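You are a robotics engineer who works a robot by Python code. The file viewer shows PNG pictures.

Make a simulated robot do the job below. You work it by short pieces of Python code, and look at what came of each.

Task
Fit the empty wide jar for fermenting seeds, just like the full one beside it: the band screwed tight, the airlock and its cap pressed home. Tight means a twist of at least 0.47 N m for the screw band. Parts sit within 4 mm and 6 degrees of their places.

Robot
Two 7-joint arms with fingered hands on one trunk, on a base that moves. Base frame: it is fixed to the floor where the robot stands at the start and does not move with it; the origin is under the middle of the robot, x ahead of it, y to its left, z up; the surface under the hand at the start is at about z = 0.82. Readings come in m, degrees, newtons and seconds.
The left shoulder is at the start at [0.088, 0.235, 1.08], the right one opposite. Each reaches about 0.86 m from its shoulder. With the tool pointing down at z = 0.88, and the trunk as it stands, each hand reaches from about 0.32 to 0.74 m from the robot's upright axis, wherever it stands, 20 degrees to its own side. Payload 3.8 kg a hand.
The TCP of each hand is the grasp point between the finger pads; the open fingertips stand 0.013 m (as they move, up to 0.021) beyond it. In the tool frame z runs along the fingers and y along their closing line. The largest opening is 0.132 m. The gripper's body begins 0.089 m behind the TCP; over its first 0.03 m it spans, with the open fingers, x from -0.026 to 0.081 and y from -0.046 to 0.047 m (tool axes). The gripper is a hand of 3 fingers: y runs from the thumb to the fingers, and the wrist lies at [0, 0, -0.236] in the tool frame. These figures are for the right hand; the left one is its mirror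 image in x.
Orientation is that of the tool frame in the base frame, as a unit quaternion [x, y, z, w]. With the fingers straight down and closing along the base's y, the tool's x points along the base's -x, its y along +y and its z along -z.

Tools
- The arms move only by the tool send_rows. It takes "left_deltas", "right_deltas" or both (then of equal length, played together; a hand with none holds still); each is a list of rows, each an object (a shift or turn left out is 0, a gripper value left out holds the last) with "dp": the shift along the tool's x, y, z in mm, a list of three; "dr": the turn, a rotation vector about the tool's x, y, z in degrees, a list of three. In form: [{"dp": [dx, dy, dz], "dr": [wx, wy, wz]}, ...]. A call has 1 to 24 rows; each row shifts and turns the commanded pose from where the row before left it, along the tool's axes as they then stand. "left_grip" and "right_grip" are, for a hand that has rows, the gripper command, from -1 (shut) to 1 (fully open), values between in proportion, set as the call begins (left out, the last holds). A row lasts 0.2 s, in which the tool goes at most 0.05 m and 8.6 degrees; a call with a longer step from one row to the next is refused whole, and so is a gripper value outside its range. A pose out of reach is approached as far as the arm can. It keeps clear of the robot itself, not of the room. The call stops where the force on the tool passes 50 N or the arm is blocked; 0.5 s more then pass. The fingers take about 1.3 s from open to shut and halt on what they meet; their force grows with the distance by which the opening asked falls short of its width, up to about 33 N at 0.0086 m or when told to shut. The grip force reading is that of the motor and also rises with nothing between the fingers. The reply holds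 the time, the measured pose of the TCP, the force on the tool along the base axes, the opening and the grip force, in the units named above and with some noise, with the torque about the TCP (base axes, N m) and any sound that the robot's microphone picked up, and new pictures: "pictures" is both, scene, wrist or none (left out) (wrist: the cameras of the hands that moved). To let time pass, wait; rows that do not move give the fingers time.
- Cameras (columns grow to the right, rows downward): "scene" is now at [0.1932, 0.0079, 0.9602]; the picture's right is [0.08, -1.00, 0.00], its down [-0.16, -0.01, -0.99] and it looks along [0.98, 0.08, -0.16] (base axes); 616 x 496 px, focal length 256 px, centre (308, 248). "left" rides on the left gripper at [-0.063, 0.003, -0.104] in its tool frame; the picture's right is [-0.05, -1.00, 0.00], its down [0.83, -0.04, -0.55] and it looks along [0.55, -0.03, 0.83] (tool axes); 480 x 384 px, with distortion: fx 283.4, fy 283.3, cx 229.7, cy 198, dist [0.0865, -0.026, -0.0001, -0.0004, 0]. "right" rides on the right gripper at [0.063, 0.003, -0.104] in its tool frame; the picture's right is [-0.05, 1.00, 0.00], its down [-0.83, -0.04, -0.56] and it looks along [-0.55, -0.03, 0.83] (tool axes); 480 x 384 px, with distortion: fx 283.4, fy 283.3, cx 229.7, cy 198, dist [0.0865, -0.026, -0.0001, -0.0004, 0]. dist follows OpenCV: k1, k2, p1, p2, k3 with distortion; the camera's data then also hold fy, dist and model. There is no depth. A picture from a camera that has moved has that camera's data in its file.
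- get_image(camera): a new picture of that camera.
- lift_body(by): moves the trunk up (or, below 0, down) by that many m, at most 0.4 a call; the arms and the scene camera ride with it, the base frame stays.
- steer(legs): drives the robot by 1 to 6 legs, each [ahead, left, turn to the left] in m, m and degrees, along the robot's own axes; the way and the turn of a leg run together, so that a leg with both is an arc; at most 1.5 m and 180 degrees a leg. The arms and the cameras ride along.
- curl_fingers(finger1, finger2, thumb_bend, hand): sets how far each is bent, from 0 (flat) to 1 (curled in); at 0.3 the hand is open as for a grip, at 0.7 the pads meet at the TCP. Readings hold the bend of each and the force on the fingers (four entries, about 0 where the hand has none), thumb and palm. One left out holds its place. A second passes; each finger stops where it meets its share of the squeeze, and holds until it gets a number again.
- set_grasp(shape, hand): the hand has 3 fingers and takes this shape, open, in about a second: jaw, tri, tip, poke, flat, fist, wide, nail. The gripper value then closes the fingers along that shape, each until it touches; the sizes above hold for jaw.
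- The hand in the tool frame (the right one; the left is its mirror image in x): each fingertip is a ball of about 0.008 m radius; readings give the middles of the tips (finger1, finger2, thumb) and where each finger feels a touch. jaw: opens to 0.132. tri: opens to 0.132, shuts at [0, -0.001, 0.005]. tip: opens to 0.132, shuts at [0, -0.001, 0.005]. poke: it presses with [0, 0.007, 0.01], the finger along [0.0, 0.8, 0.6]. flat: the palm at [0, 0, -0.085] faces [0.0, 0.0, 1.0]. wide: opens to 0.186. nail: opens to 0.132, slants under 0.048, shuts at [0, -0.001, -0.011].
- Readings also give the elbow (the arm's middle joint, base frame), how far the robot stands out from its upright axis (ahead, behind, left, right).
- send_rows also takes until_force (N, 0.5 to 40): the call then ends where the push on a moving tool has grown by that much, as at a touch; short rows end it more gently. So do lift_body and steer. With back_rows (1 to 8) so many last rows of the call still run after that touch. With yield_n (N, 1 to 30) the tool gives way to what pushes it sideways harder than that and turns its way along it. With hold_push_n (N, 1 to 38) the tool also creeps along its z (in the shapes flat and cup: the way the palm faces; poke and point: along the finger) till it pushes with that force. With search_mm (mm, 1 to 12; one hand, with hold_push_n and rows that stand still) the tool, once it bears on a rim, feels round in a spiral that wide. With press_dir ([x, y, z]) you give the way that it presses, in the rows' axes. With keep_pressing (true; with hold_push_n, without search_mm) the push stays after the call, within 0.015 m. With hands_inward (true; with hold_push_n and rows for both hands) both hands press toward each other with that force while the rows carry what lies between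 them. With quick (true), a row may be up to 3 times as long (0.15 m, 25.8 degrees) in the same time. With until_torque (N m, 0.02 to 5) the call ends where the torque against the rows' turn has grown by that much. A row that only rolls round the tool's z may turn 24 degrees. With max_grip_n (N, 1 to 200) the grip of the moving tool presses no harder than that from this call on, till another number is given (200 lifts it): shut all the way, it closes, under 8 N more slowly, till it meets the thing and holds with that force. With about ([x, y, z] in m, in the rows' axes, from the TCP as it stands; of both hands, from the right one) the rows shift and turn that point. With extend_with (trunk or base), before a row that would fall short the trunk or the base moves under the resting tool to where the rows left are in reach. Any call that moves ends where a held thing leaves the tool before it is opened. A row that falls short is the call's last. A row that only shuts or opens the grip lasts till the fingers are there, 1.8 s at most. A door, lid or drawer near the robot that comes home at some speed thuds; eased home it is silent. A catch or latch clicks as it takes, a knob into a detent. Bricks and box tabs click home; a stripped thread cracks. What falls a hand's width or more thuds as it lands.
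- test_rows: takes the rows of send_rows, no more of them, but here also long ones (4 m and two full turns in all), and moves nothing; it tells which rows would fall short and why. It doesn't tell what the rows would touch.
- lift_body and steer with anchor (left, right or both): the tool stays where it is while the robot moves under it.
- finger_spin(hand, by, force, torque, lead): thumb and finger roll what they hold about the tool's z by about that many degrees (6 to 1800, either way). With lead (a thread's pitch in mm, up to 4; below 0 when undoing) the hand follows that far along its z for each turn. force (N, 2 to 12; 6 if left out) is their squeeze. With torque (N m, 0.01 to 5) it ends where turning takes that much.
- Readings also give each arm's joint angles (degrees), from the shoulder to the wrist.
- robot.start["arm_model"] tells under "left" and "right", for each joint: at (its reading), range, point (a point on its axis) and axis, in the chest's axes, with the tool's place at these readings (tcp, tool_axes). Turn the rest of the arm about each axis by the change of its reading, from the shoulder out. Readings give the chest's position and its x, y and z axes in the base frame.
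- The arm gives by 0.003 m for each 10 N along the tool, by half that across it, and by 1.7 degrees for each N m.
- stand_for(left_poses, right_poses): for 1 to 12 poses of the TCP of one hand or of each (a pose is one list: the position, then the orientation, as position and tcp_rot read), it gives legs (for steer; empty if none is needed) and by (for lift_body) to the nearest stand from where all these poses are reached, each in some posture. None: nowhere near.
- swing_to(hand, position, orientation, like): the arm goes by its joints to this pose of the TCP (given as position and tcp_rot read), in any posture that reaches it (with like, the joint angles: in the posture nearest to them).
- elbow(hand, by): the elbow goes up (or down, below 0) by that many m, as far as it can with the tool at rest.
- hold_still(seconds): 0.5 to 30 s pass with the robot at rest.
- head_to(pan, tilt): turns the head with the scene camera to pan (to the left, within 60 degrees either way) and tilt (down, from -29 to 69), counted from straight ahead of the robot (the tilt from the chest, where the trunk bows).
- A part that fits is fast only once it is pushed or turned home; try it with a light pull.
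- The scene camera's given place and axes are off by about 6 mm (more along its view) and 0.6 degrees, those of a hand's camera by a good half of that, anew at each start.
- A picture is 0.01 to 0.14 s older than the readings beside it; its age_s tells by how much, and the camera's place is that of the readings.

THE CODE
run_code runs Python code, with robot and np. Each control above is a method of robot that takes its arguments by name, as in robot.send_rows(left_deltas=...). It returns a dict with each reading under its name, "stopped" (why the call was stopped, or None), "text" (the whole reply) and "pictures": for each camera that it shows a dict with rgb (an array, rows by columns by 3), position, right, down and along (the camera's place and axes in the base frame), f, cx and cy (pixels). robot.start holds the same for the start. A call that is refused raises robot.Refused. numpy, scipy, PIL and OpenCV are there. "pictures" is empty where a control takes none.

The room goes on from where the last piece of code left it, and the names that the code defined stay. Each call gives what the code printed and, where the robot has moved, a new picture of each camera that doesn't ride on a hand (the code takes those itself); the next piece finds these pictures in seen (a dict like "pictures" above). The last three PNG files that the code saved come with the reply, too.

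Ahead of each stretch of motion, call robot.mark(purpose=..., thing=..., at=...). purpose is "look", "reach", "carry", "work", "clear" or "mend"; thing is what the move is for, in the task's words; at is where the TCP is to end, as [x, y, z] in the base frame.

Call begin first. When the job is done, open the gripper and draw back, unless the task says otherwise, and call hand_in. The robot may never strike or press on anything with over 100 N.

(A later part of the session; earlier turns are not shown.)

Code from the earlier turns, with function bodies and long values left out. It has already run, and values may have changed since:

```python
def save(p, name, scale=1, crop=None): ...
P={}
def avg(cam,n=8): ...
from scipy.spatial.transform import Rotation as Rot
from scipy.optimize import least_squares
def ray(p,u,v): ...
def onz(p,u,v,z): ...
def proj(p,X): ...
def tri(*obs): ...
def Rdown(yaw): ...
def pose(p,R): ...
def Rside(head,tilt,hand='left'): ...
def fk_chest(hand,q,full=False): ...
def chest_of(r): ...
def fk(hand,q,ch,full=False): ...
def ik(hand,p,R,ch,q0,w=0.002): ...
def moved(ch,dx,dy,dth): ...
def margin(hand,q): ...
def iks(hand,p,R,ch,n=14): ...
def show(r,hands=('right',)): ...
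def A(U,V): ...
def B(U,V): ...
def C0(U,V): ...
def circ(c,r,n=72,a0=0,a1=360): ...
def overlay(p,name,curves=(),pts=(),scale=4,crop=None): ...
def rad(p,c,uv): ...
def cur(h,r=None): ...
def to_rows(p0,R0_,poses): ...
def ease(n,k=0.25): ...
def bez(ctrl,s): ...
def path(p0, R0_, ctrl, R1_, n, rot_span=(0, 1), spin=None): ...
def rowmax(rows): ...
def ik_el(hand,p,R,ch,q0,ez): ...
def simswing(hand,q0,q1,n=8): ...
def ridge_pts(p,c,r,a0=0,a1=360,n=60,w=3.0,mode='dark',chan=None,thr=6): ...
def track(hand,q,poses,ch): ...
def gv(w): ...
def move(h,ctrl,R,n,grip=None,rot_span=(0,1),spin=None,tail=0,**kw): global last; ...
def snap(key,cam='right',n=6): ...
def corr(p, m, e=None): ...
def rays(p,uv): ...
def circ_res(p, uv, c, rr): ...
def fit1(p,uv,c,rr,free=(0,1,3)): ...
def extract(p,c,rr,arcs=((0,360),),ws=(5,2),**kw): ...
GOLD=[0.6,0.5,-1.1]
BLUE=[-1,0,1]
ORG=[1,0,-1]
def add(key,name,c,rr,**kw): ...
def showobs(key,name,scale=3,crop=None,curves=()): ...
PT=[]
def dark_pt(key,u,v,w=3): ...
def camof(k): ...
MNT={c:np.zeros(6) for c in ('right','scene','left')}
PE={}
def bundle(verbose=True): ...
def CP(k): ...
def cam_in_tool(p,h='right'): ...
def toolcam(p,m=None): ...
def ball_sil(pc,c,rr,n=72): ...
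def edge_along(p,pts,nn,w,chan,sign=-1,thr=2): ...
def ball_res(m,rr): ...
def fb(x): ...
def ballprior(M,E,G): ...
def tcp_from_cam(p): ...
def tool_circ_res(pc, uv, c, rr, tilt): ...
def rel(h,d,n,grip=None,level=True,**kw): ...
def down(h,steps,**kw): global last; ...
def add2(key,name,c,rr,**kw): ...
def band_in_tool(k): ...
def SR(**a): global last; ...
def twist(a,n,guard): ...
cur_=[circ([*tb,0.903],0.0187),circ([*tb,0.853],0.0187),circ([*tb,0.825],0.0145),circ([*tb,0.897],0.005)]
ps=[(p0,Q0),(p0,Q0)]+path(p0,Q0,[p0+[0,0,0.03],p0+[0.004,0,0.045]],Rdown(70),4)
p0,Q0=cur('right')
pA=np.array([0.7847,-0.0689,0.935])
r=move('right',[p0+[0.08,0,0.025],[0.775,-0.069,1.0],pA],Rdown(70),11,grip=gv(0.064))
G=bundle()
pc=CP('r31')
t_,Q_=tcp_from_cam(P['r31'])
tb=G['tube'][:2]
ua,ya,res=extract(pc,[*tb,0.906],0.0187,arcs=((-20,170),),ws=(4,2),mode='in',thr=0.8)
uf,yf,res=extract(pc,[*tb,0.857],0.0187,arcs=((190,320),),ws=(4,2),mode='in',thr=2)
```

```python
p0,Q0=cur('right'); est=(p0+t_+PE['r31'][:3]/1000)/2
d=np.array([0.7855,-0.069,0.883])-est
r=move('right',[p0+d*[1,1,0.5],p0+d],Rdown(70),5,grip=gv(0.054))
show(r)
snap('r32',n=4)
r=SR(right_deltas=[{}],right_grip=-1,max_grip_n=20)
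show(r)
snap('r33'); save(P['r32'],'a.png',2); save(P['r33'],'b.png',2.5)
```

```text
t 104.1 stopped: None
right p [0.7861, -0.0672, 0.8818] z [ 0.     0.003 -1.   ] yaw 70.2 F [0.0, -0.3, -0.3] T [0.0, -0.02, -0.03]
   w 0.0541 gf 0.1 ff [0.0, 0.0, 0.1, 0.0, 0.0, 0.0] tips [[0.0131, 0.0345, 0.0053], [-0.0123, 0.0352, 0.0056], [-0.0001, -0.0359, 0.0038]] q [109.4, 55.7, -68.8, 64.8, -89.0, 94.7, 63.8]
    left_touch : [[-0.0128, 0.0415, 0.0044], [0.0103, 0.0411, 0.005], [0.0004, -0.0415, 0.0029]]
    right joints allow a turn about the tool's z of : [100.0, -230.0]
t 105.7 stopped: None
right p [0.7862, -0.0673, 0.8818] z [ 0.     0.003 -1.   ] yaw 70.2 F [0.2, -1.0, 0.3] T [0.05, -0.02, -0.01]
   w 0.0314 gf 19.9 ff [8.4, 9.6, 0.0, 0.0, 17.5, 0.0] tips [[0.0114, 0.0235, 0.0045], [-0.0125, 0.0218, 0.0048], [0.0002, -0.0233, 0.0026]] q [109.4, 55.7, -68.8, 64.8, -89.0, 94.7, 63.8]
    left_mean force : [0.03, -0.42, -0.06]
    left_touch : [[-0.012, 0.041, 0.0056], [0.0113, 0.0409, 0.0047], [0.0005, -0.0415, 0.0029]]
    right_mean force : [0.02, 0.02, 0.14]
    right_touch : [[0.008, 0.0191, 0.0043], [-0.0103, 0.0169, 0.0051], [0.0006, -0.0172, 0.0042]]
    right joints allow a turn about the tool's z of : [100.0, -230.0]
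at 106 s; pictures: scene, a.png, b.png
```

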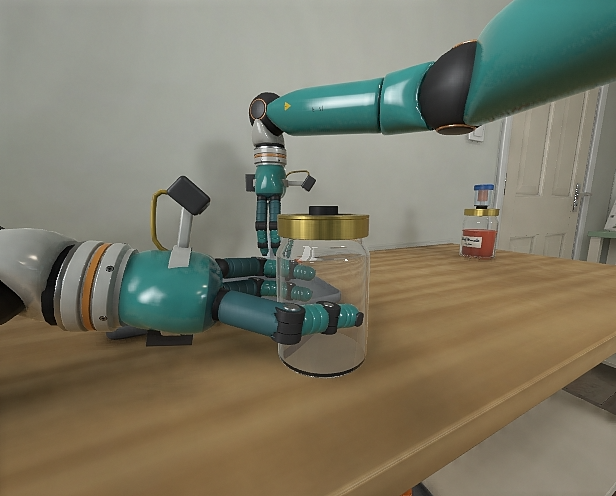

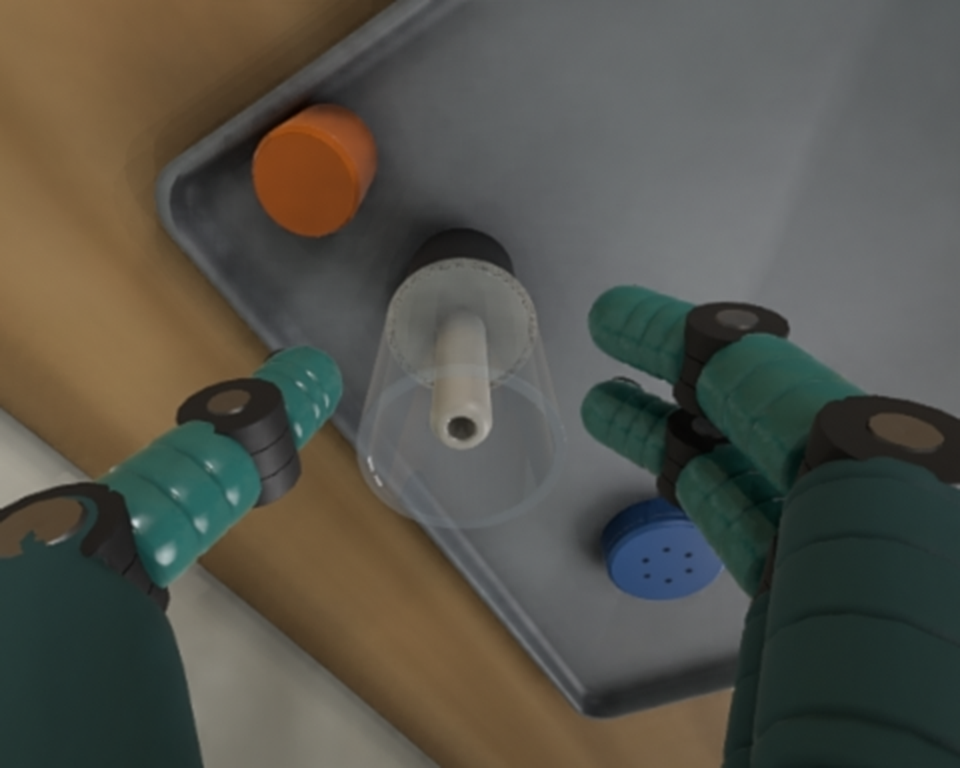

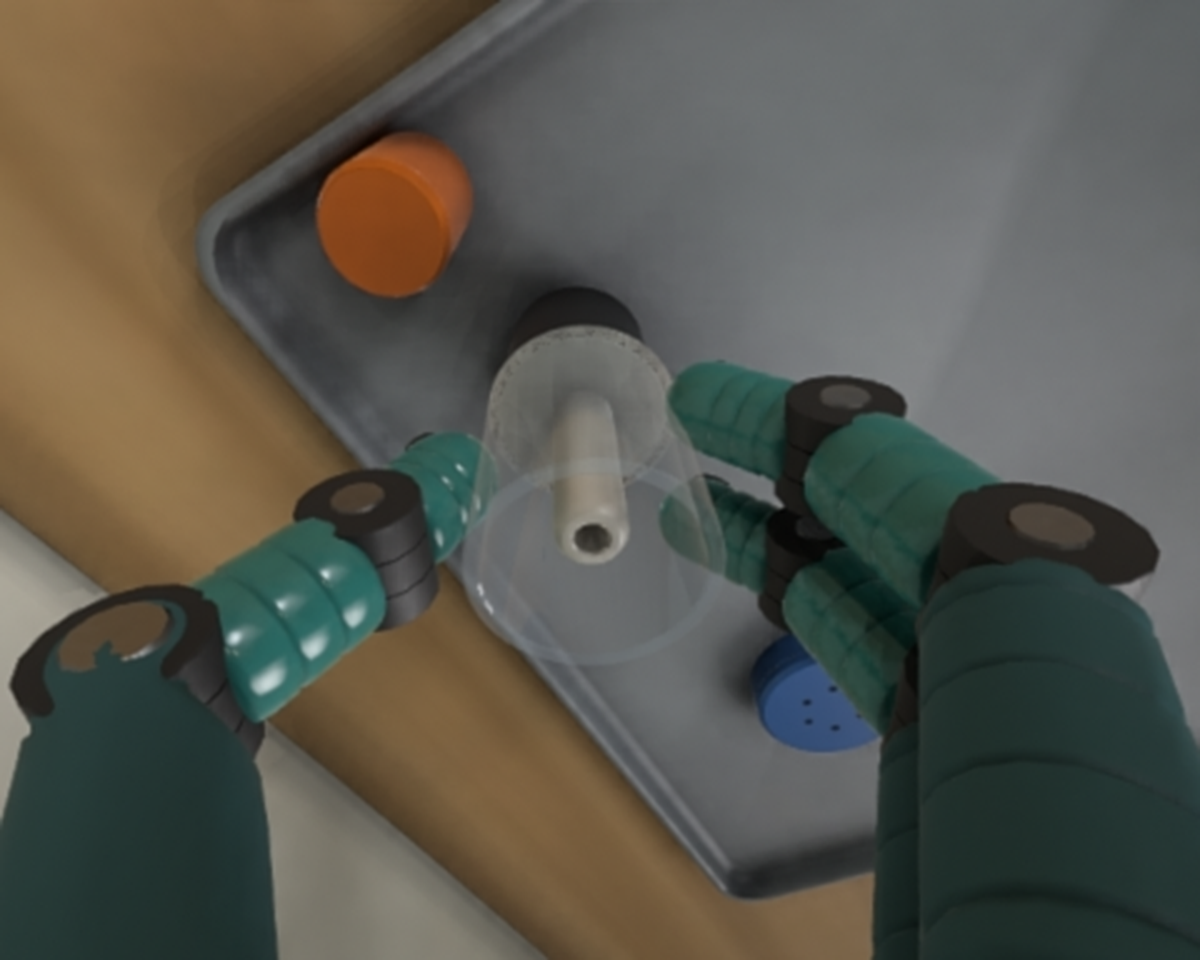

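```python
robot.mark(purpose="carry", thing="airlock", at=[0.513,-0.056,0.985])
r=SR(right_deltas=[{'dp':[0,0,-s]} for s in (4,5,5,5,5,5,5,5)],until_force=6)
show(r)
snap('r34'); save(P['r34'],'b.png',2.5)
```

```text
t 107.7 stopped: None
right p [0.7875, -0.0671, 0.9212] z [ 0.     0.003 -1.   ] yaw 70.2 F [-0.3, 1.3, -0.2] T [0.0, 0.0, 0.0]
   w 0.0313 gf 19.9 ff [9.1, 10.2, 0.0, 0.0, 18.3, 0.0] tips [[0.0114, 0.0235, 0.0045], [-0.0125, 0.0218, 0.0048], [0.0002, -0.0233, 0.0026]] q [113.2, 55.4, -68.1, 62.2, -88.1, 98.6, 62.8]
    left_touch : [[-0.0124, 0.041, 0.0052], [0.0116, 0.0409, 0.0058], [-0.0004, -0.0418, 0.0024]]
    right_touch : [[0.0078, 0.0183, 0.005], [-0.0094, 0.0169, 0.0054], [0.0013, -0.0177, 0.0034]]
    right joints allow a turn about the tool's z of : [110.0, -230.0]
at 108 s; pictures: scene, b.png
```

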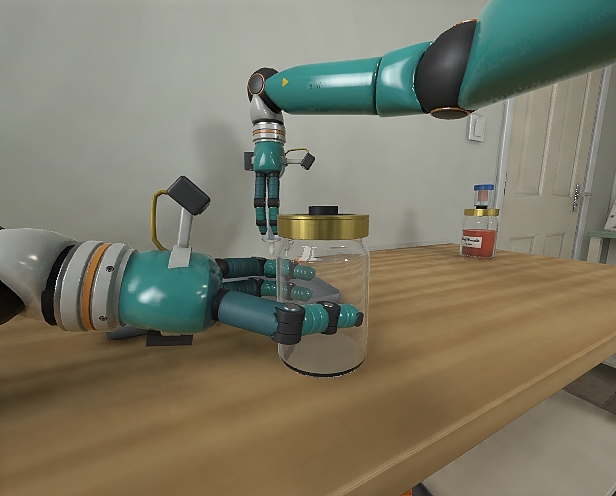

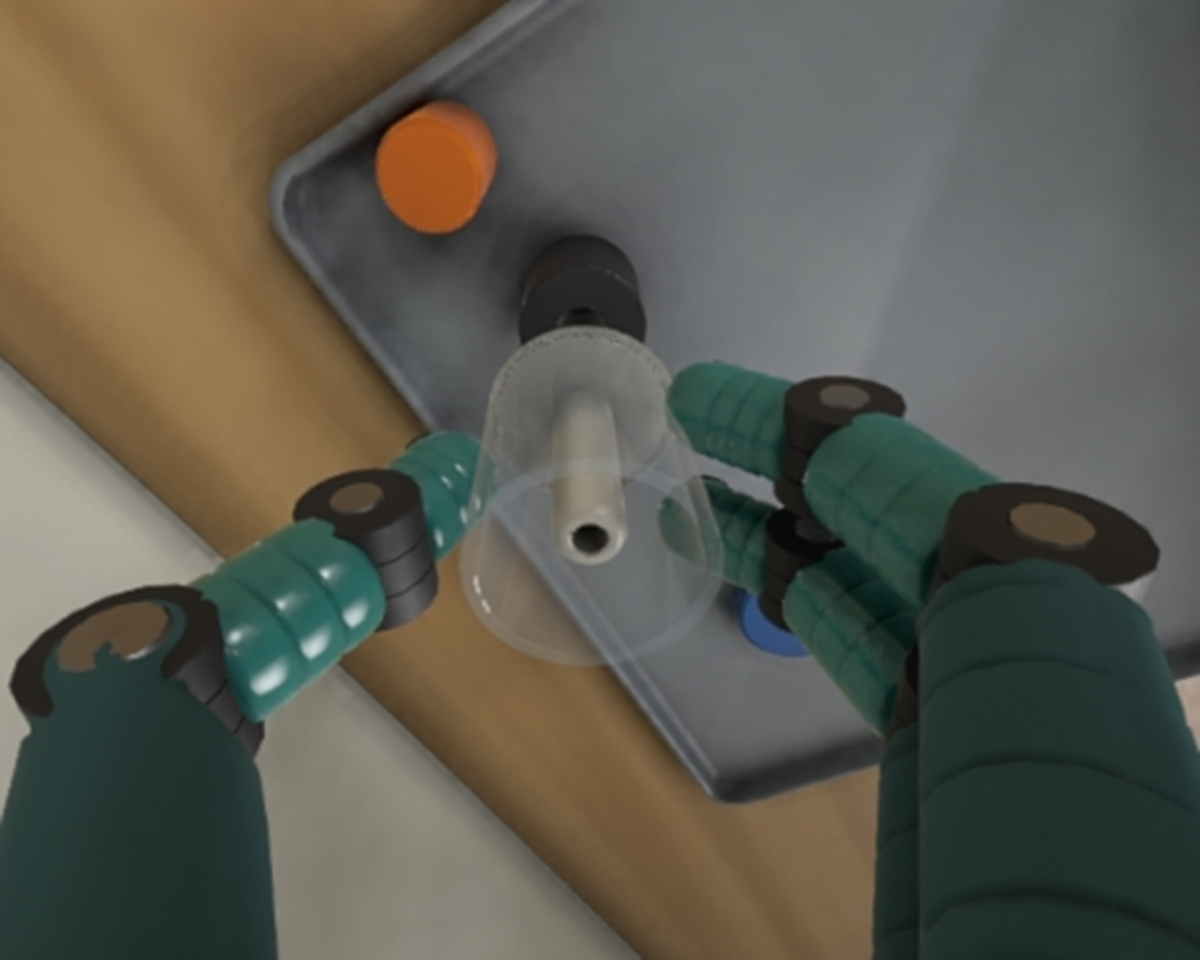

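```python
def airlock_in_tool(k,name=None,z0=0.0252):
    pt=toolcam(P[k])
    ua,ya,res=extract(pt,[0.001,0.001,z0-0.049],0.019,arcs=((110,260),),ws=(6,2),mode='in',thr=0.6)
    uf,yf,res=extract(pt,[0.001,0.0,z0],0.019,arcs=((-65,65),),ws=(6,2),mode='in',thr=1.5)
    ut,yt,res=extract(pt,[0.001,0.001,z0-0.0405],0.006,arcs=((100,260),),ws=(5,2),mode='in',thr=1.5)
    def f(x):
        c=np.r_[x[:3]]/1000; Rm=Rot.from_rotvec(np.radians([x[3],x[4],0])); ax=Rm.apply([0,0,1])
        return np.r_[tool_circ_res(pt,uf,c,0.019,x[3:5]),tool_circ_res(pt,ua,c-0.049*ax,0.019,x[3:5]),tool_circ_res(pt,ut,c-0.0405*ax,0.0059,x[3:5]),(x[2]-z0*1000)/3]
    s=least_squares(f,[0,0,z0*1000,0,0],loss='soft_l1',f_scale=0.3)
    print(k,'floor centre in tool',s.x[:3],'tilt',s.x[3:],'rms',np.std(s.fun).round(2),len(ua),len(uf),len(ut))
    if name: overlay(pt,name,pts=[ua,uf,ut],scale=6,crop=(160,105,310,280))
    return s.x[:3]/1000,Rot.from_rotvec(np.radians([s.x[3],s.x[4],0]))
airlock_in_tool('r32','a.png'); airlock_in_tool('r33'); aT,aR=airlock_in_tool('r34','b.png')
pc=CP('r30'); ug,yg,res=extract(pc,[0.513,-0.056,0.959],0.013,arcs=((-20,160),),ws=(5,2),mode='out',thr=3); print('grommet',yg,fit1(pc,ug,yg[:3],0.013,free=(0,1))[0])
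```

```text
r32 floor centre in tool [ 0.5297 -0.4536 24.4924] tilt [ 0.3801 -1.8426] rms 0.44 22 21 25
r33 floor centre in tool [ 0.1823  0.7843 23.6588] tilt [ 1.7713 -2.2936] rms 0.48 24 21 23
r34 floor centre in tool [ 0.1012  0.8054 23.5975] tilt [ 1.2689 -2.3447] rms 0.26 25 21 22
grommet [ 0.5122 -0.057   0.959   0.0128] [ 0.5121 -0.0572  0.959   0.013 ]
at 108 s; pictures: a.png, b.png
```

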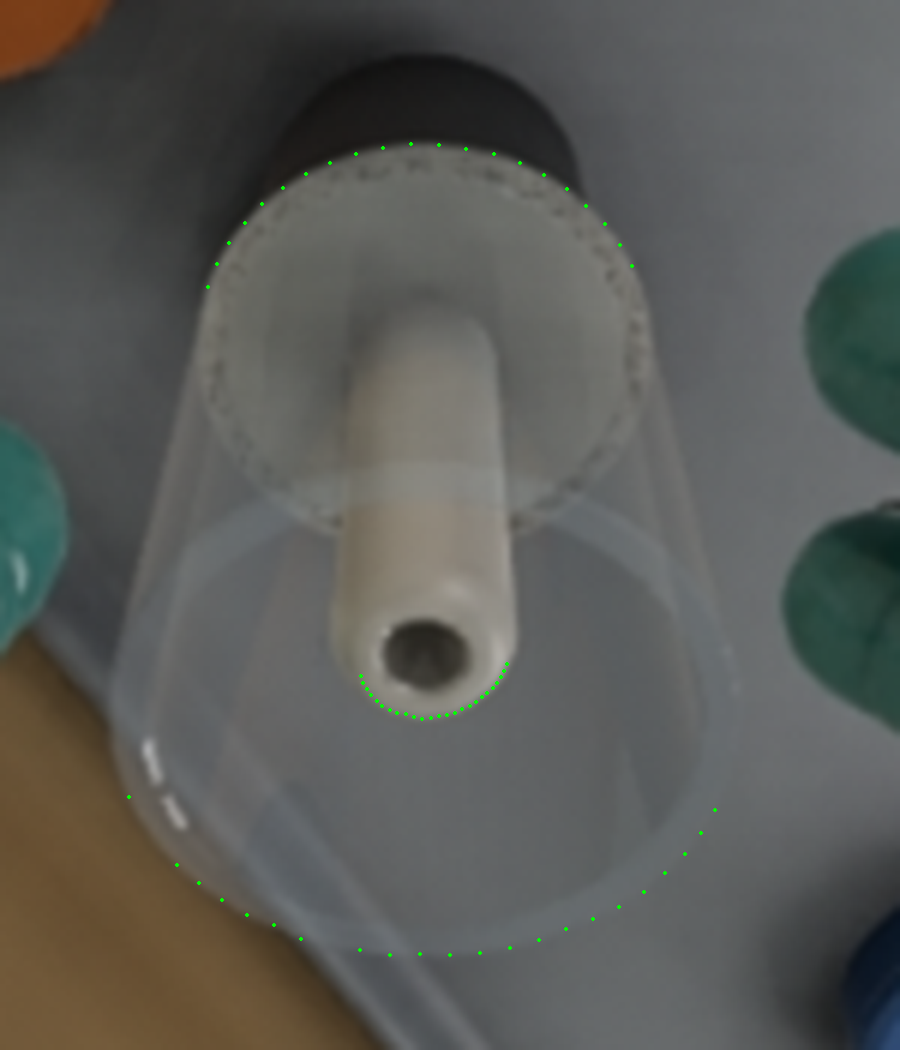

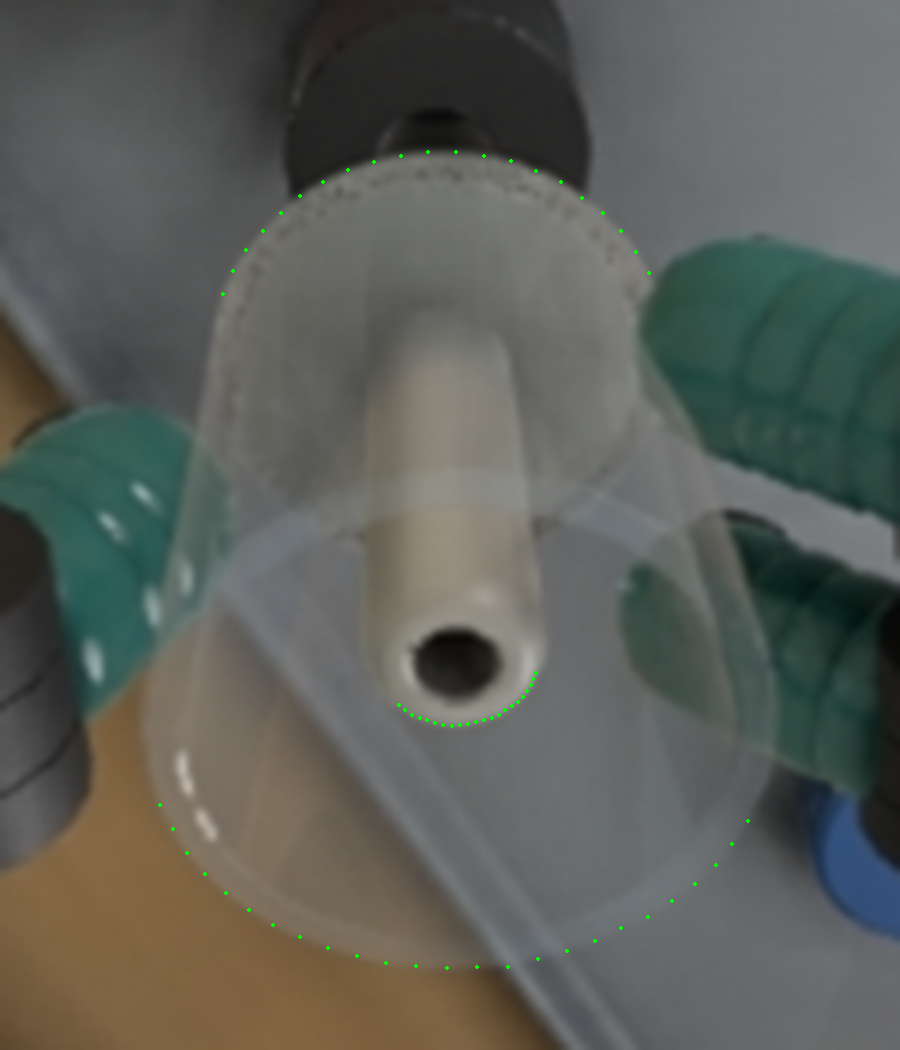

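```python
aR=Rot.from_rotvec(np.radians([1.0,-0.4,0])); aT=np.array([0.0004,0.0008,0.0245])
Qa=Rdown(70)*aR.inv()
GC=np.array([0.5123,-0.0568])
pH=np.r_[GC,0.959+0.015+0.03]-Qa.apply(aT)
p0,Q0=cur('right')
r=move('right',[p0+[0,0,0.10],[0.66,-0.06,1.085],pH+[0,0,0.035],pH],Qa,13)
show(r,('right','left'))
snap('r35'); snap('s35','scene')
save(P['s35'],'a.png',8,(265,110,385,250)); save(P['r35'],'b.png',2.5)
```

```text
t 110.7 stopped: None
right p [0.5136, -0.0563, 1.0295] z [-0.019 -0.004 -1.   ] yaw 70.1 F [0.2, 0.0, 0.5] T [-0.02, 0.01, 0.03]
   w 0.0313 gf 19.9 ff [9.0, 10.2, 0.0, 0.1, 18.1, 0.0] tips [[0.0114, 0.0235, 0.0045], [-0.0125, 0.0218, 0.0048], [0.0002, -0.0233, 0.0026]] q [133.1, 79.4, -71.4, 122.9, -58.2, 98.3, 106.6]
left p [0.5112, -0.0554, 0.8765] z [ 0.032 -0.984 -0.175] yaw -87.8 F [1.2, -0.7, 0.7] T [-0.03, -0.01, -0.01]
   w 0.0742 gf 33.1 ff [16.2, 18.1, 0.0, 0.0, 34.3, 0.0] tips [[-0.0114, 0.0464, 0.0054], [0.0125, 0.045, 0.0049], [0.0003, -0.0466, 0.004]] q [77.7, 39.6, -63.4, 110.6, -70.6, 21.4, -139.1]
    left_touch : [[-0.0115, 0.0407, 0.0052], [0.0114, 0.0418, 0.0055], [0.0003, -0.042, 0.0028]]
    right_touch : [[0.0081, 0.0186, 0.0054], [-0.0106, 0.017, 0.0042], [0.0007, -0.0174, 0.0024]]
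    right joints allow a turn about the tool's z of : [70.0, -280.0]
at 111 s; pictures: scene, a.png, b.png
```

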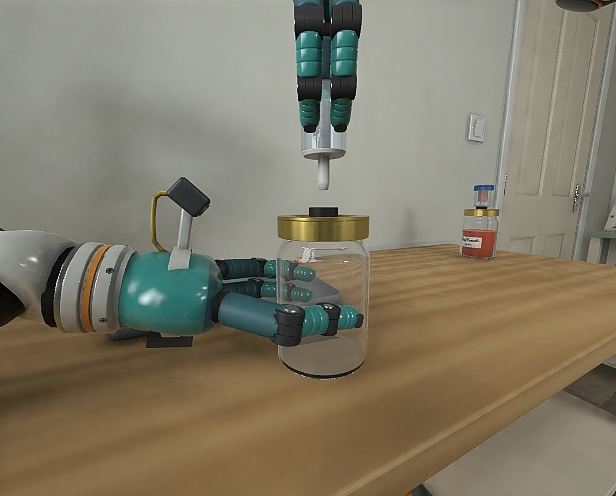

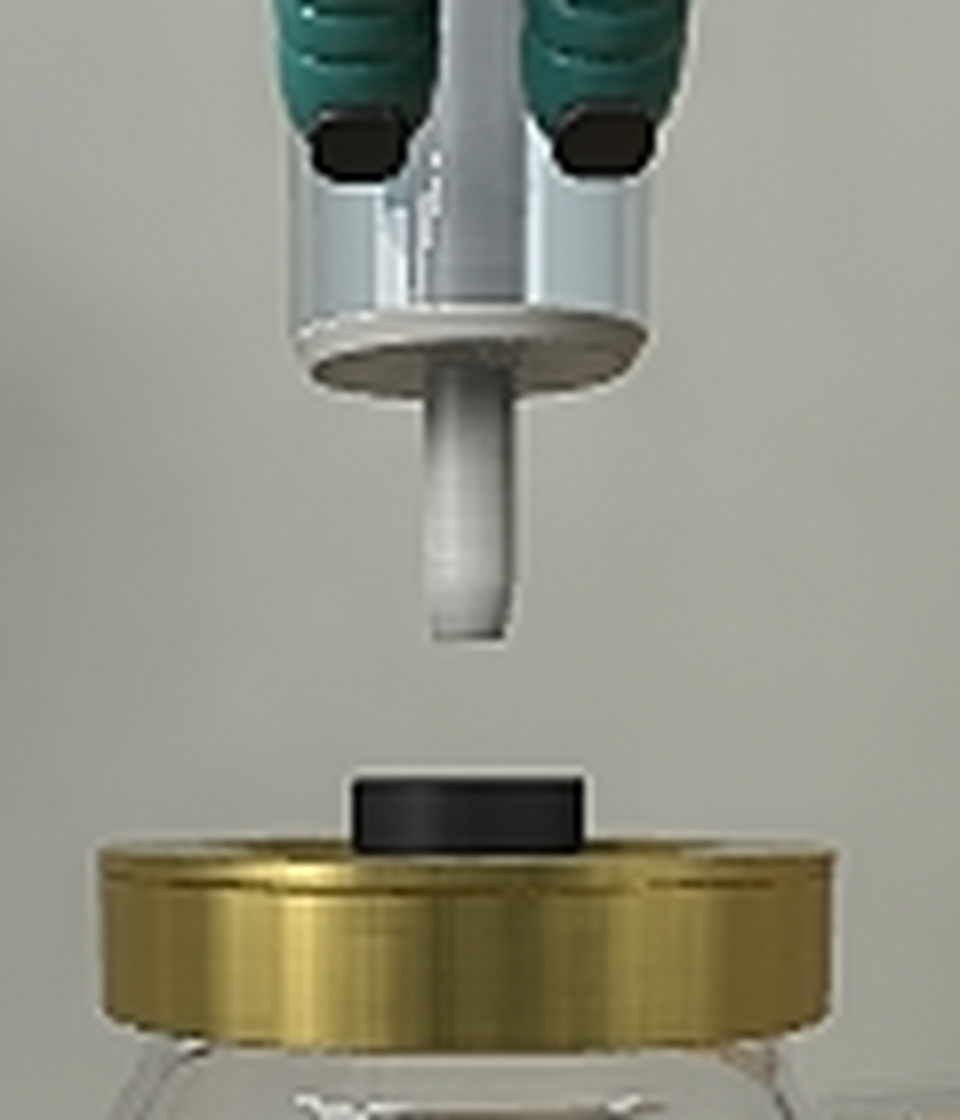

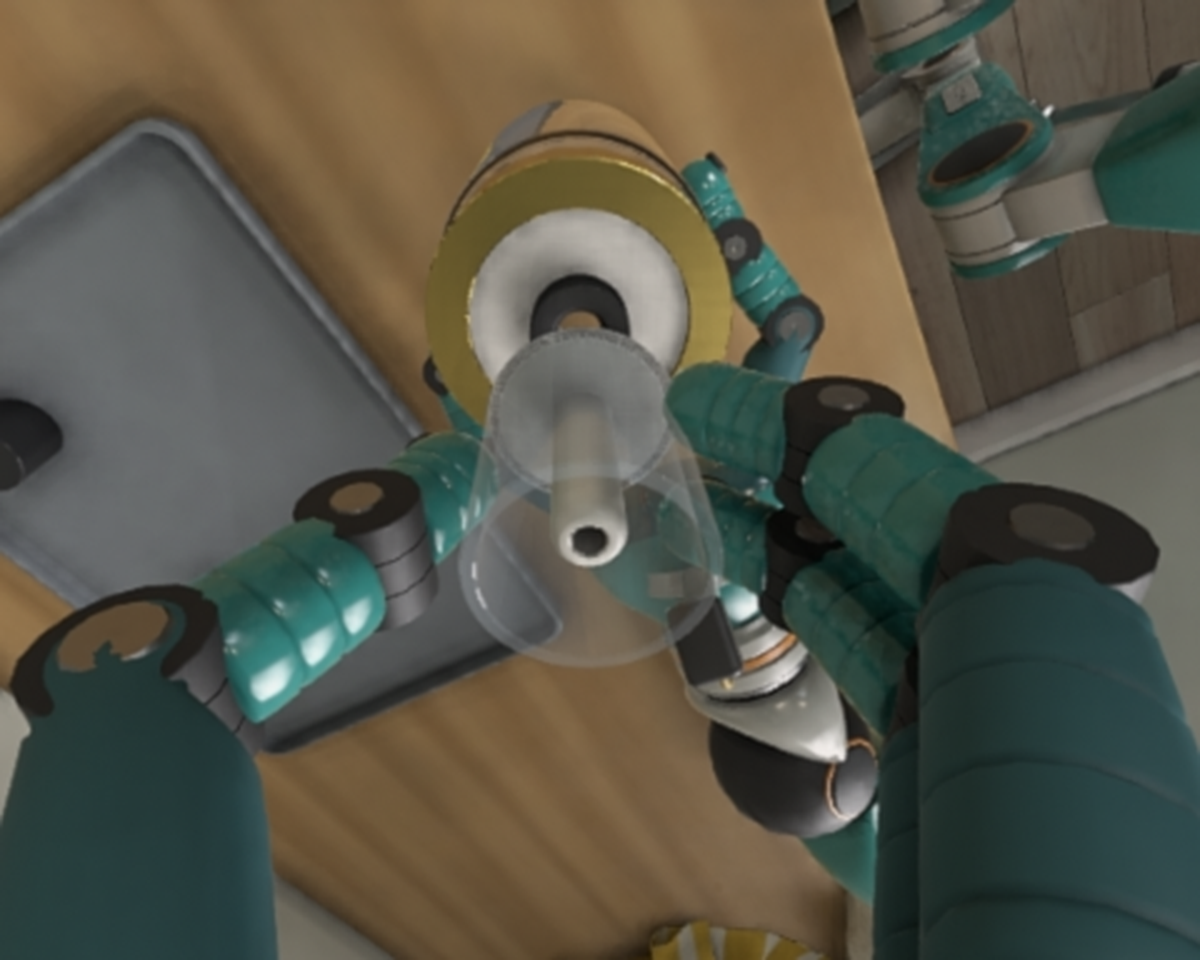

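```python
a1,R1_=airlock_in_tool('r35',z0=0.0237)
pc=corr(P['r35'],MNT['right']); t_,Q_=tcp_from_cam(P['r35'])
ui,yi,res=extract(pc,[0.5123,-0.0568,0.952],0.0287,arcs=((150,350),),ws=(4,2),mode='out',chan=GOLD,thr=3); print('band inner',yi,len(ui))
ug,yg,res=extract(pc,[0.5123,-0.0568,0.949],0.013,arcs=((185,315),),ws=(4,2),mode='out',thr=3); print('grommet foot',yg,len(ug))
tilt=Rot.from_rotvec(R1_.as_rotvec()-np.radians([0.25,-1.9,0]))
ax=Q_.apply(tilt.apply([0,0,1])); fl=t_+Q_.apply(a1); print('axis',ax,'floor',fl,'tip',fl+0.031*ax)
```

```text
r35 floor centre in tool [-0.0327  0.7226 23.3791] tilt [ 1.4132 -2.3765] rms 0.46 25 7 26
band inner [ 0.5124 -0.0559  0.952   0.0289] 33
grommet foot [ 0.5124 -0.0557  0.949   0.0129] 21
axis [ 0.0029 -0.0029 -1.    ] floor [ 0.5127 -0.0559  1.0063] tip [ 0.5128 -0.056   0.9753]
at 111 s; pictures: none, as the robot has not moved
```

```python
def downSR(steps,**kw):
    p0,Q0=cur('right'); d=Q0.inv().apply([0,0,-1.0])
    return SR(right_deltas=[{'dp':(d*s).tolist()} for s in steps],**kw)
robot.mark(purpose="work", thing="airlock (press it into the grommet)", at=[0.5136,-0.0563,0.982])
r=downSR([4,5,5,4,4,4,4,4,4,3,3,2,2,2],until_force=7)
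show(r,('right','left'))
snap('r36',n=4); snap('s36','scene')
save(P['s36'],'a.png',8,(265,130,385,270))
```

```text
>> heard: snap
   >> stopped in row 14 (right hand): the force on the tool changed by as much as was asked; the commanded pose now lies on the row's line, as far along as the tool got
t 114.0 stopped: stopped in row 14 (right hand): the force on the tool changed by as much as was asked; the commanded pose now lies on the row's line, as far along as the tool got
right p [0.5129, -0.0558, 0.9858] z [-0.019 -0.004 -1.   ] yaw 70.1 F [-0.4, -0.8, 2.1] T [-0.02, -0.03, 0.0]
   w 0.0317 gf 20.2 ff [10.3, 10.6, 0.0, 0.0, 19.4, 0.0] tips [[0.0114, 0.0235, 0.0045], [-0.0116, 0.0219, 0.0031], [0.0002, -0.0233, 0.0026]] q [128.2, 79.7, -72.8, 127.2, -63.1, 93.5, 107.8]
left p [0.5113, -0.0551, 0.8766] z [ 0.032 -0.984 -0.174] yaw -87.4 F [-0.3, 0.9, 0.2] T [-0.02, -0.02, -0.02]
   w 0.0742 gf 33.1 ff [16.4, 18.2, 0.0, 0.0, 34.2, 0.0] tips [[-0.0114, 0.0464, 0.0054], [0.0121, 0.046, 0.0051], [0.0003, -0.0466, 0.004]] q [77.6, 39.6, -63.2, 110.5, -70.5, 21.6, -139.3]
    left_touch : [[-0.0125, 0.0408, 0.0049], [0.0107, 0.0406, 0.0052], [0.0008, -0.0415, 0.0025]]
    right_touch : [[0.0085, 0.0182, 0.0045], [-0.0095, 0.0174, 0.0052], [0.0007, -0.0168, 0.0031]]
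    right joints allow a turn about the tool's z of : [70.0, -290.0]
    heard : snap
    stopped in row 14 (right hand) : the force on the tool changed by as much as was asked; the commanded pose now lies on the row's line, as far along as the tool got
at 114 s; pictures: scene, a.png
```

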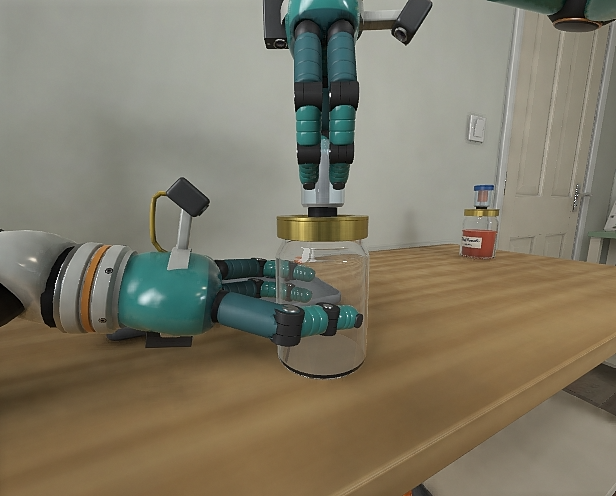

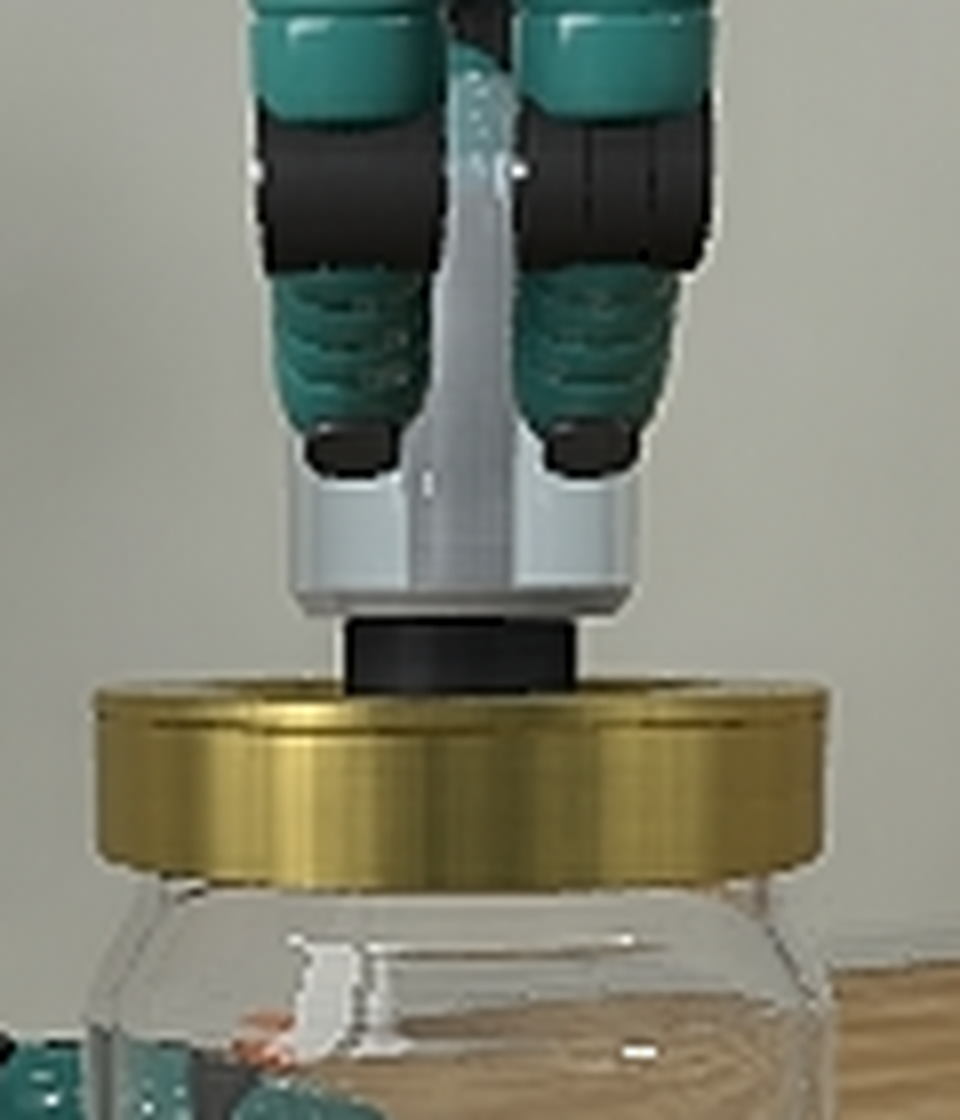

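```python
r=downSR([1.2]*6,until_force=11)
show(r)
print('z',r['right_position'][2])
F=r['right_force'][2]
r=downSR([-0.8]*8,until_force=max(3,F+2.5))
show(r,('right','left'))
snap('s37','scene'); save(P['s37'],'a.png',8,(265,130,385,270))
```

```text
>> stopped in row 6 (right hand): the force on the tool changed by as much as was asked; the commanded pose now lies on the row's line, as far along as the tool got
t 115.7 stopped: stopped in row 6 (right hand): the force on the tool changed by as much as was asked; the commanded pose now lies on the row's line, as far along as the tool got
right p [0.5125, -0.0559, 0.9855] z [-0.018 -0.003 -1.   ] yaw 70.1 F [-0.3, -0.5, 2.8] T [-0.01, -0.01, 0.03]
   w 0.0318 gf 19.9 ff [10.8, 10.7, 0.0, 0.0, 20.5, 0.0] tips [[0.0114, 0.0235, 0.0045], [-0.0116, 0.0219, 0.0031], [0.0002, -0.0233, 0.0026]] q [128.0, 79.7, -72.6, 127.3, -63.2, 93.6, 107.9]
    left_touch : [[-0.0123, 0.0406, 0.0052], [0.0111, 0.0408, 0.0055], [-0.0002, -0.0418, 0.0042]]
    right_touch : [[0.0082, 0.0186, 0.0038], [-0.0091, 0.0173, 0.0041], [0.0, -0.0175, 0.003]]
    right joints allow a turn about the tool's z of : [70.0, -290.0]
    stopped in row 6 (right hand) : the force on the tool changed by as much as was asked; the commanded pose now lies on the row's line, as far along as the tool got
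z 0.9855
   >> stopped in row 8 (right hand): the force on the tool changed by as much as was asked; the commanded pose now lies on the row's line, as far along as the tool got
t 117.8 stopped: stopped in row 8 (right hand): the force on the tool changed by as much as was asked; the commanded pose now lies on the row's line, as far along as the tool got
right p [0.5134, -0.0581, 0.9874] z [-0.019 -0.004 -1.   ] yaw 70.1 F [0.4, 0.3, -3.3] T [0.02, -0.04, 0.04]
   w 0.0317 gf 20.2 ff [9.9, 10.2, 0.0, 0.0, 18.9, 0.0] tips [[0.0114, 0.0235, 0.0045], [-0.0116, 0.0219, 0.0031], [0.0002, -0.0233, 0.0026]] q [128.0, 79.7, -72.4, 127.1, -63.0, 93.8, 107.7]
left p [0.5118, -0.0526, 0.8766] z [ 0.03  -0.984 -0.174] yaw -87.5 F [0.0, -0.2, -0.2] T [-0.02, -0.02, 0.02]
   w 0.0742 gf 32.8 ff [16.2, 18.1, 0.1, 0.1, 34.5, 0.1] tips [[-0.0114, 0.0464, 0.0054], [0.0121, 0.0447, 0.005], [0.0003, -0.0466, 0.004]] q [77.7, 39.7, -63.3, 110.5, -70.5, 21.5, -139.1]
    left_touch : [[-0.0122, 0.0413, 0.0043], [0.011, 0.0408, 0.0042], [-0.0001, -0.0419, 0.0032]]
    right_touch : [[0.0076, 0.0185, 0.0057], [-0.0093, 0.0168, 0.0047], [0.002, -0.0169, 0.0031]]
    right joints allow a turn about the tool's z of : [70.0, -290.0]
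    stopped in row 8 (right hand) : the force on the tool changed by as much as was asked; the commanded pose now lies on the row's line, as far along as the tool got
at 118 s; pictures: scene, a.png
```

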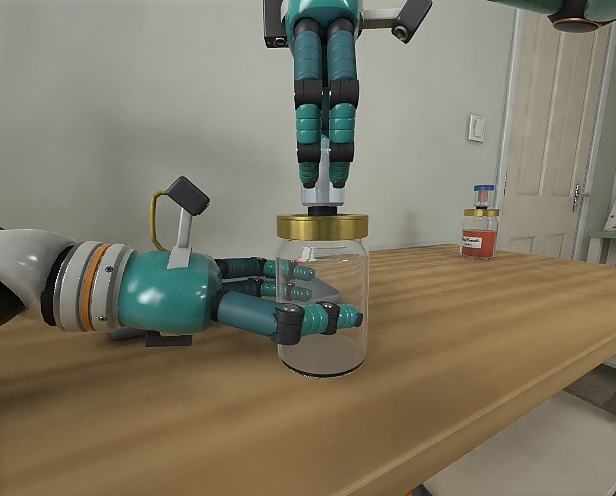

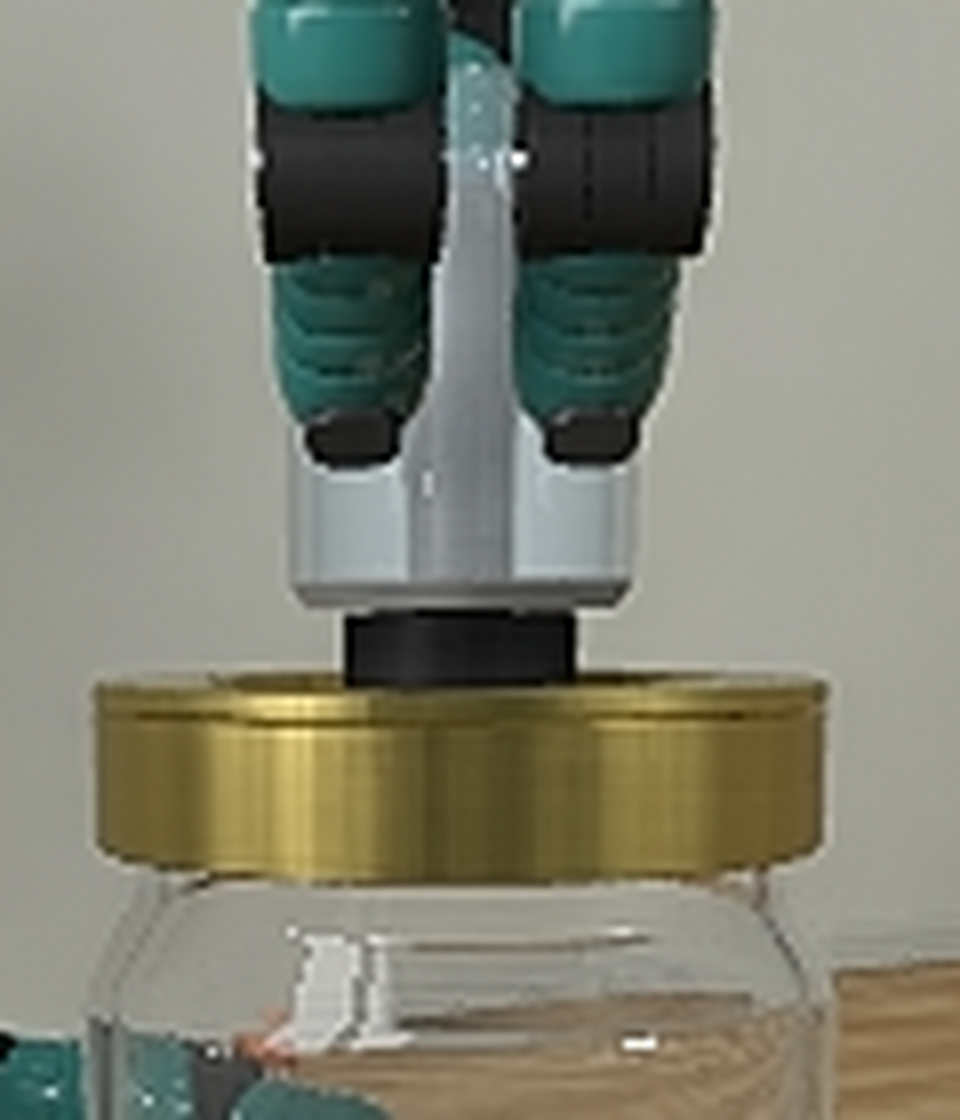

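```python
robot.mark(purpose="clear", thing="airlock", at=[0.515,-0.056,1.045])
p0,Q0=cur('right')
ps=[(p0-[0,0,0.0008],Q0),(p0-[0,0,0.0008],Q0)]+path(p0,Q0,[p0+[0,0,0.04],p0+[0.002,0,0.058]],Rdown(76),4,(0.3,1))
r=SR(right_deltas=to_rows(p0,Q0,ps),right_grip=gv(0.06))
show(r)
snap('r38'); snap('s38','scene')
robot.mark(purpose="reach", thing="orange float of the airlock", at=[0.802,-0.114,0.856])
p0,Q0=cur('right')
r=move('right',[p0+[0.09,-0.01,0.02],[0.795,-0.112,1.0],[0.8021,-0.114,0.893]],Rdown(100),12,grip=gv(0.044))
show(r)
snap('r39'); snap('s39','scene')
save(P['r38'],'a.png',2); save(P['s39'],'b.png',8,(265,130,385,270)); save(P['r39'],'c.png',2.5)
```

```text
t 120.5 stopped: None
right p [0.5146, -0.0557, 1.0453] z [-0.003  0.    -1.   ] yaw 75.6 F [0.0, -0.2, 0.2] T [0.0, -0.01, 0.02]
   w 0.0595 gf 0.0 ff [0.1, 0.1, 0.1, 0.0, 0.0, 0.0] tips [[0.012, 0.0372, 0.0051], [-0.0114, 0.0381, 0.0047], [0.0001, -0.04, 0.0041]] q [132.8, 78.7, -67.9, 121.2, -57.6, 101.0, 101.6]
    left_touch : [[-0.0121, 0.0409, 0.0039], [0.0103, 0.0409, 0.0054], [-0.0002, -0.0426, 0.0025]]
    right joints allow a turn about the tool's z of : [70.0, -280.0]
t 123.3 stopped: None
right p [0.8029, -0.1146, 0.8951] z [ 0.004  0.002 -1.   ] yaw 100.1 F [0.0, 0.2, -0.4] T [0.01, -0.03, 0.05]
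   w 0.0429 gf 0.1 ff [0.0, 0.0, 0.1, 0.0, 0.1, 0.1] tips [[0.0116, 0.0307, 0.0066], [-0.0118, 0.0293, 0.0054], [0.0, -0.0309, 0.0039]] q [114.6, 60.1, -78.3, 60.8, -82.5, 91.6, 26.5]
    left_touch : [[-0.0126, 0.0411, 0.0043], [0.0111, 0.0416, 0.0052], [0.0005, -0.0421, 0.0033]]
    right joints allow a turn about the tool's z of : [140.0, -190.0]
at 123 s; pictures: scene, a.png, b.png, c.png
```

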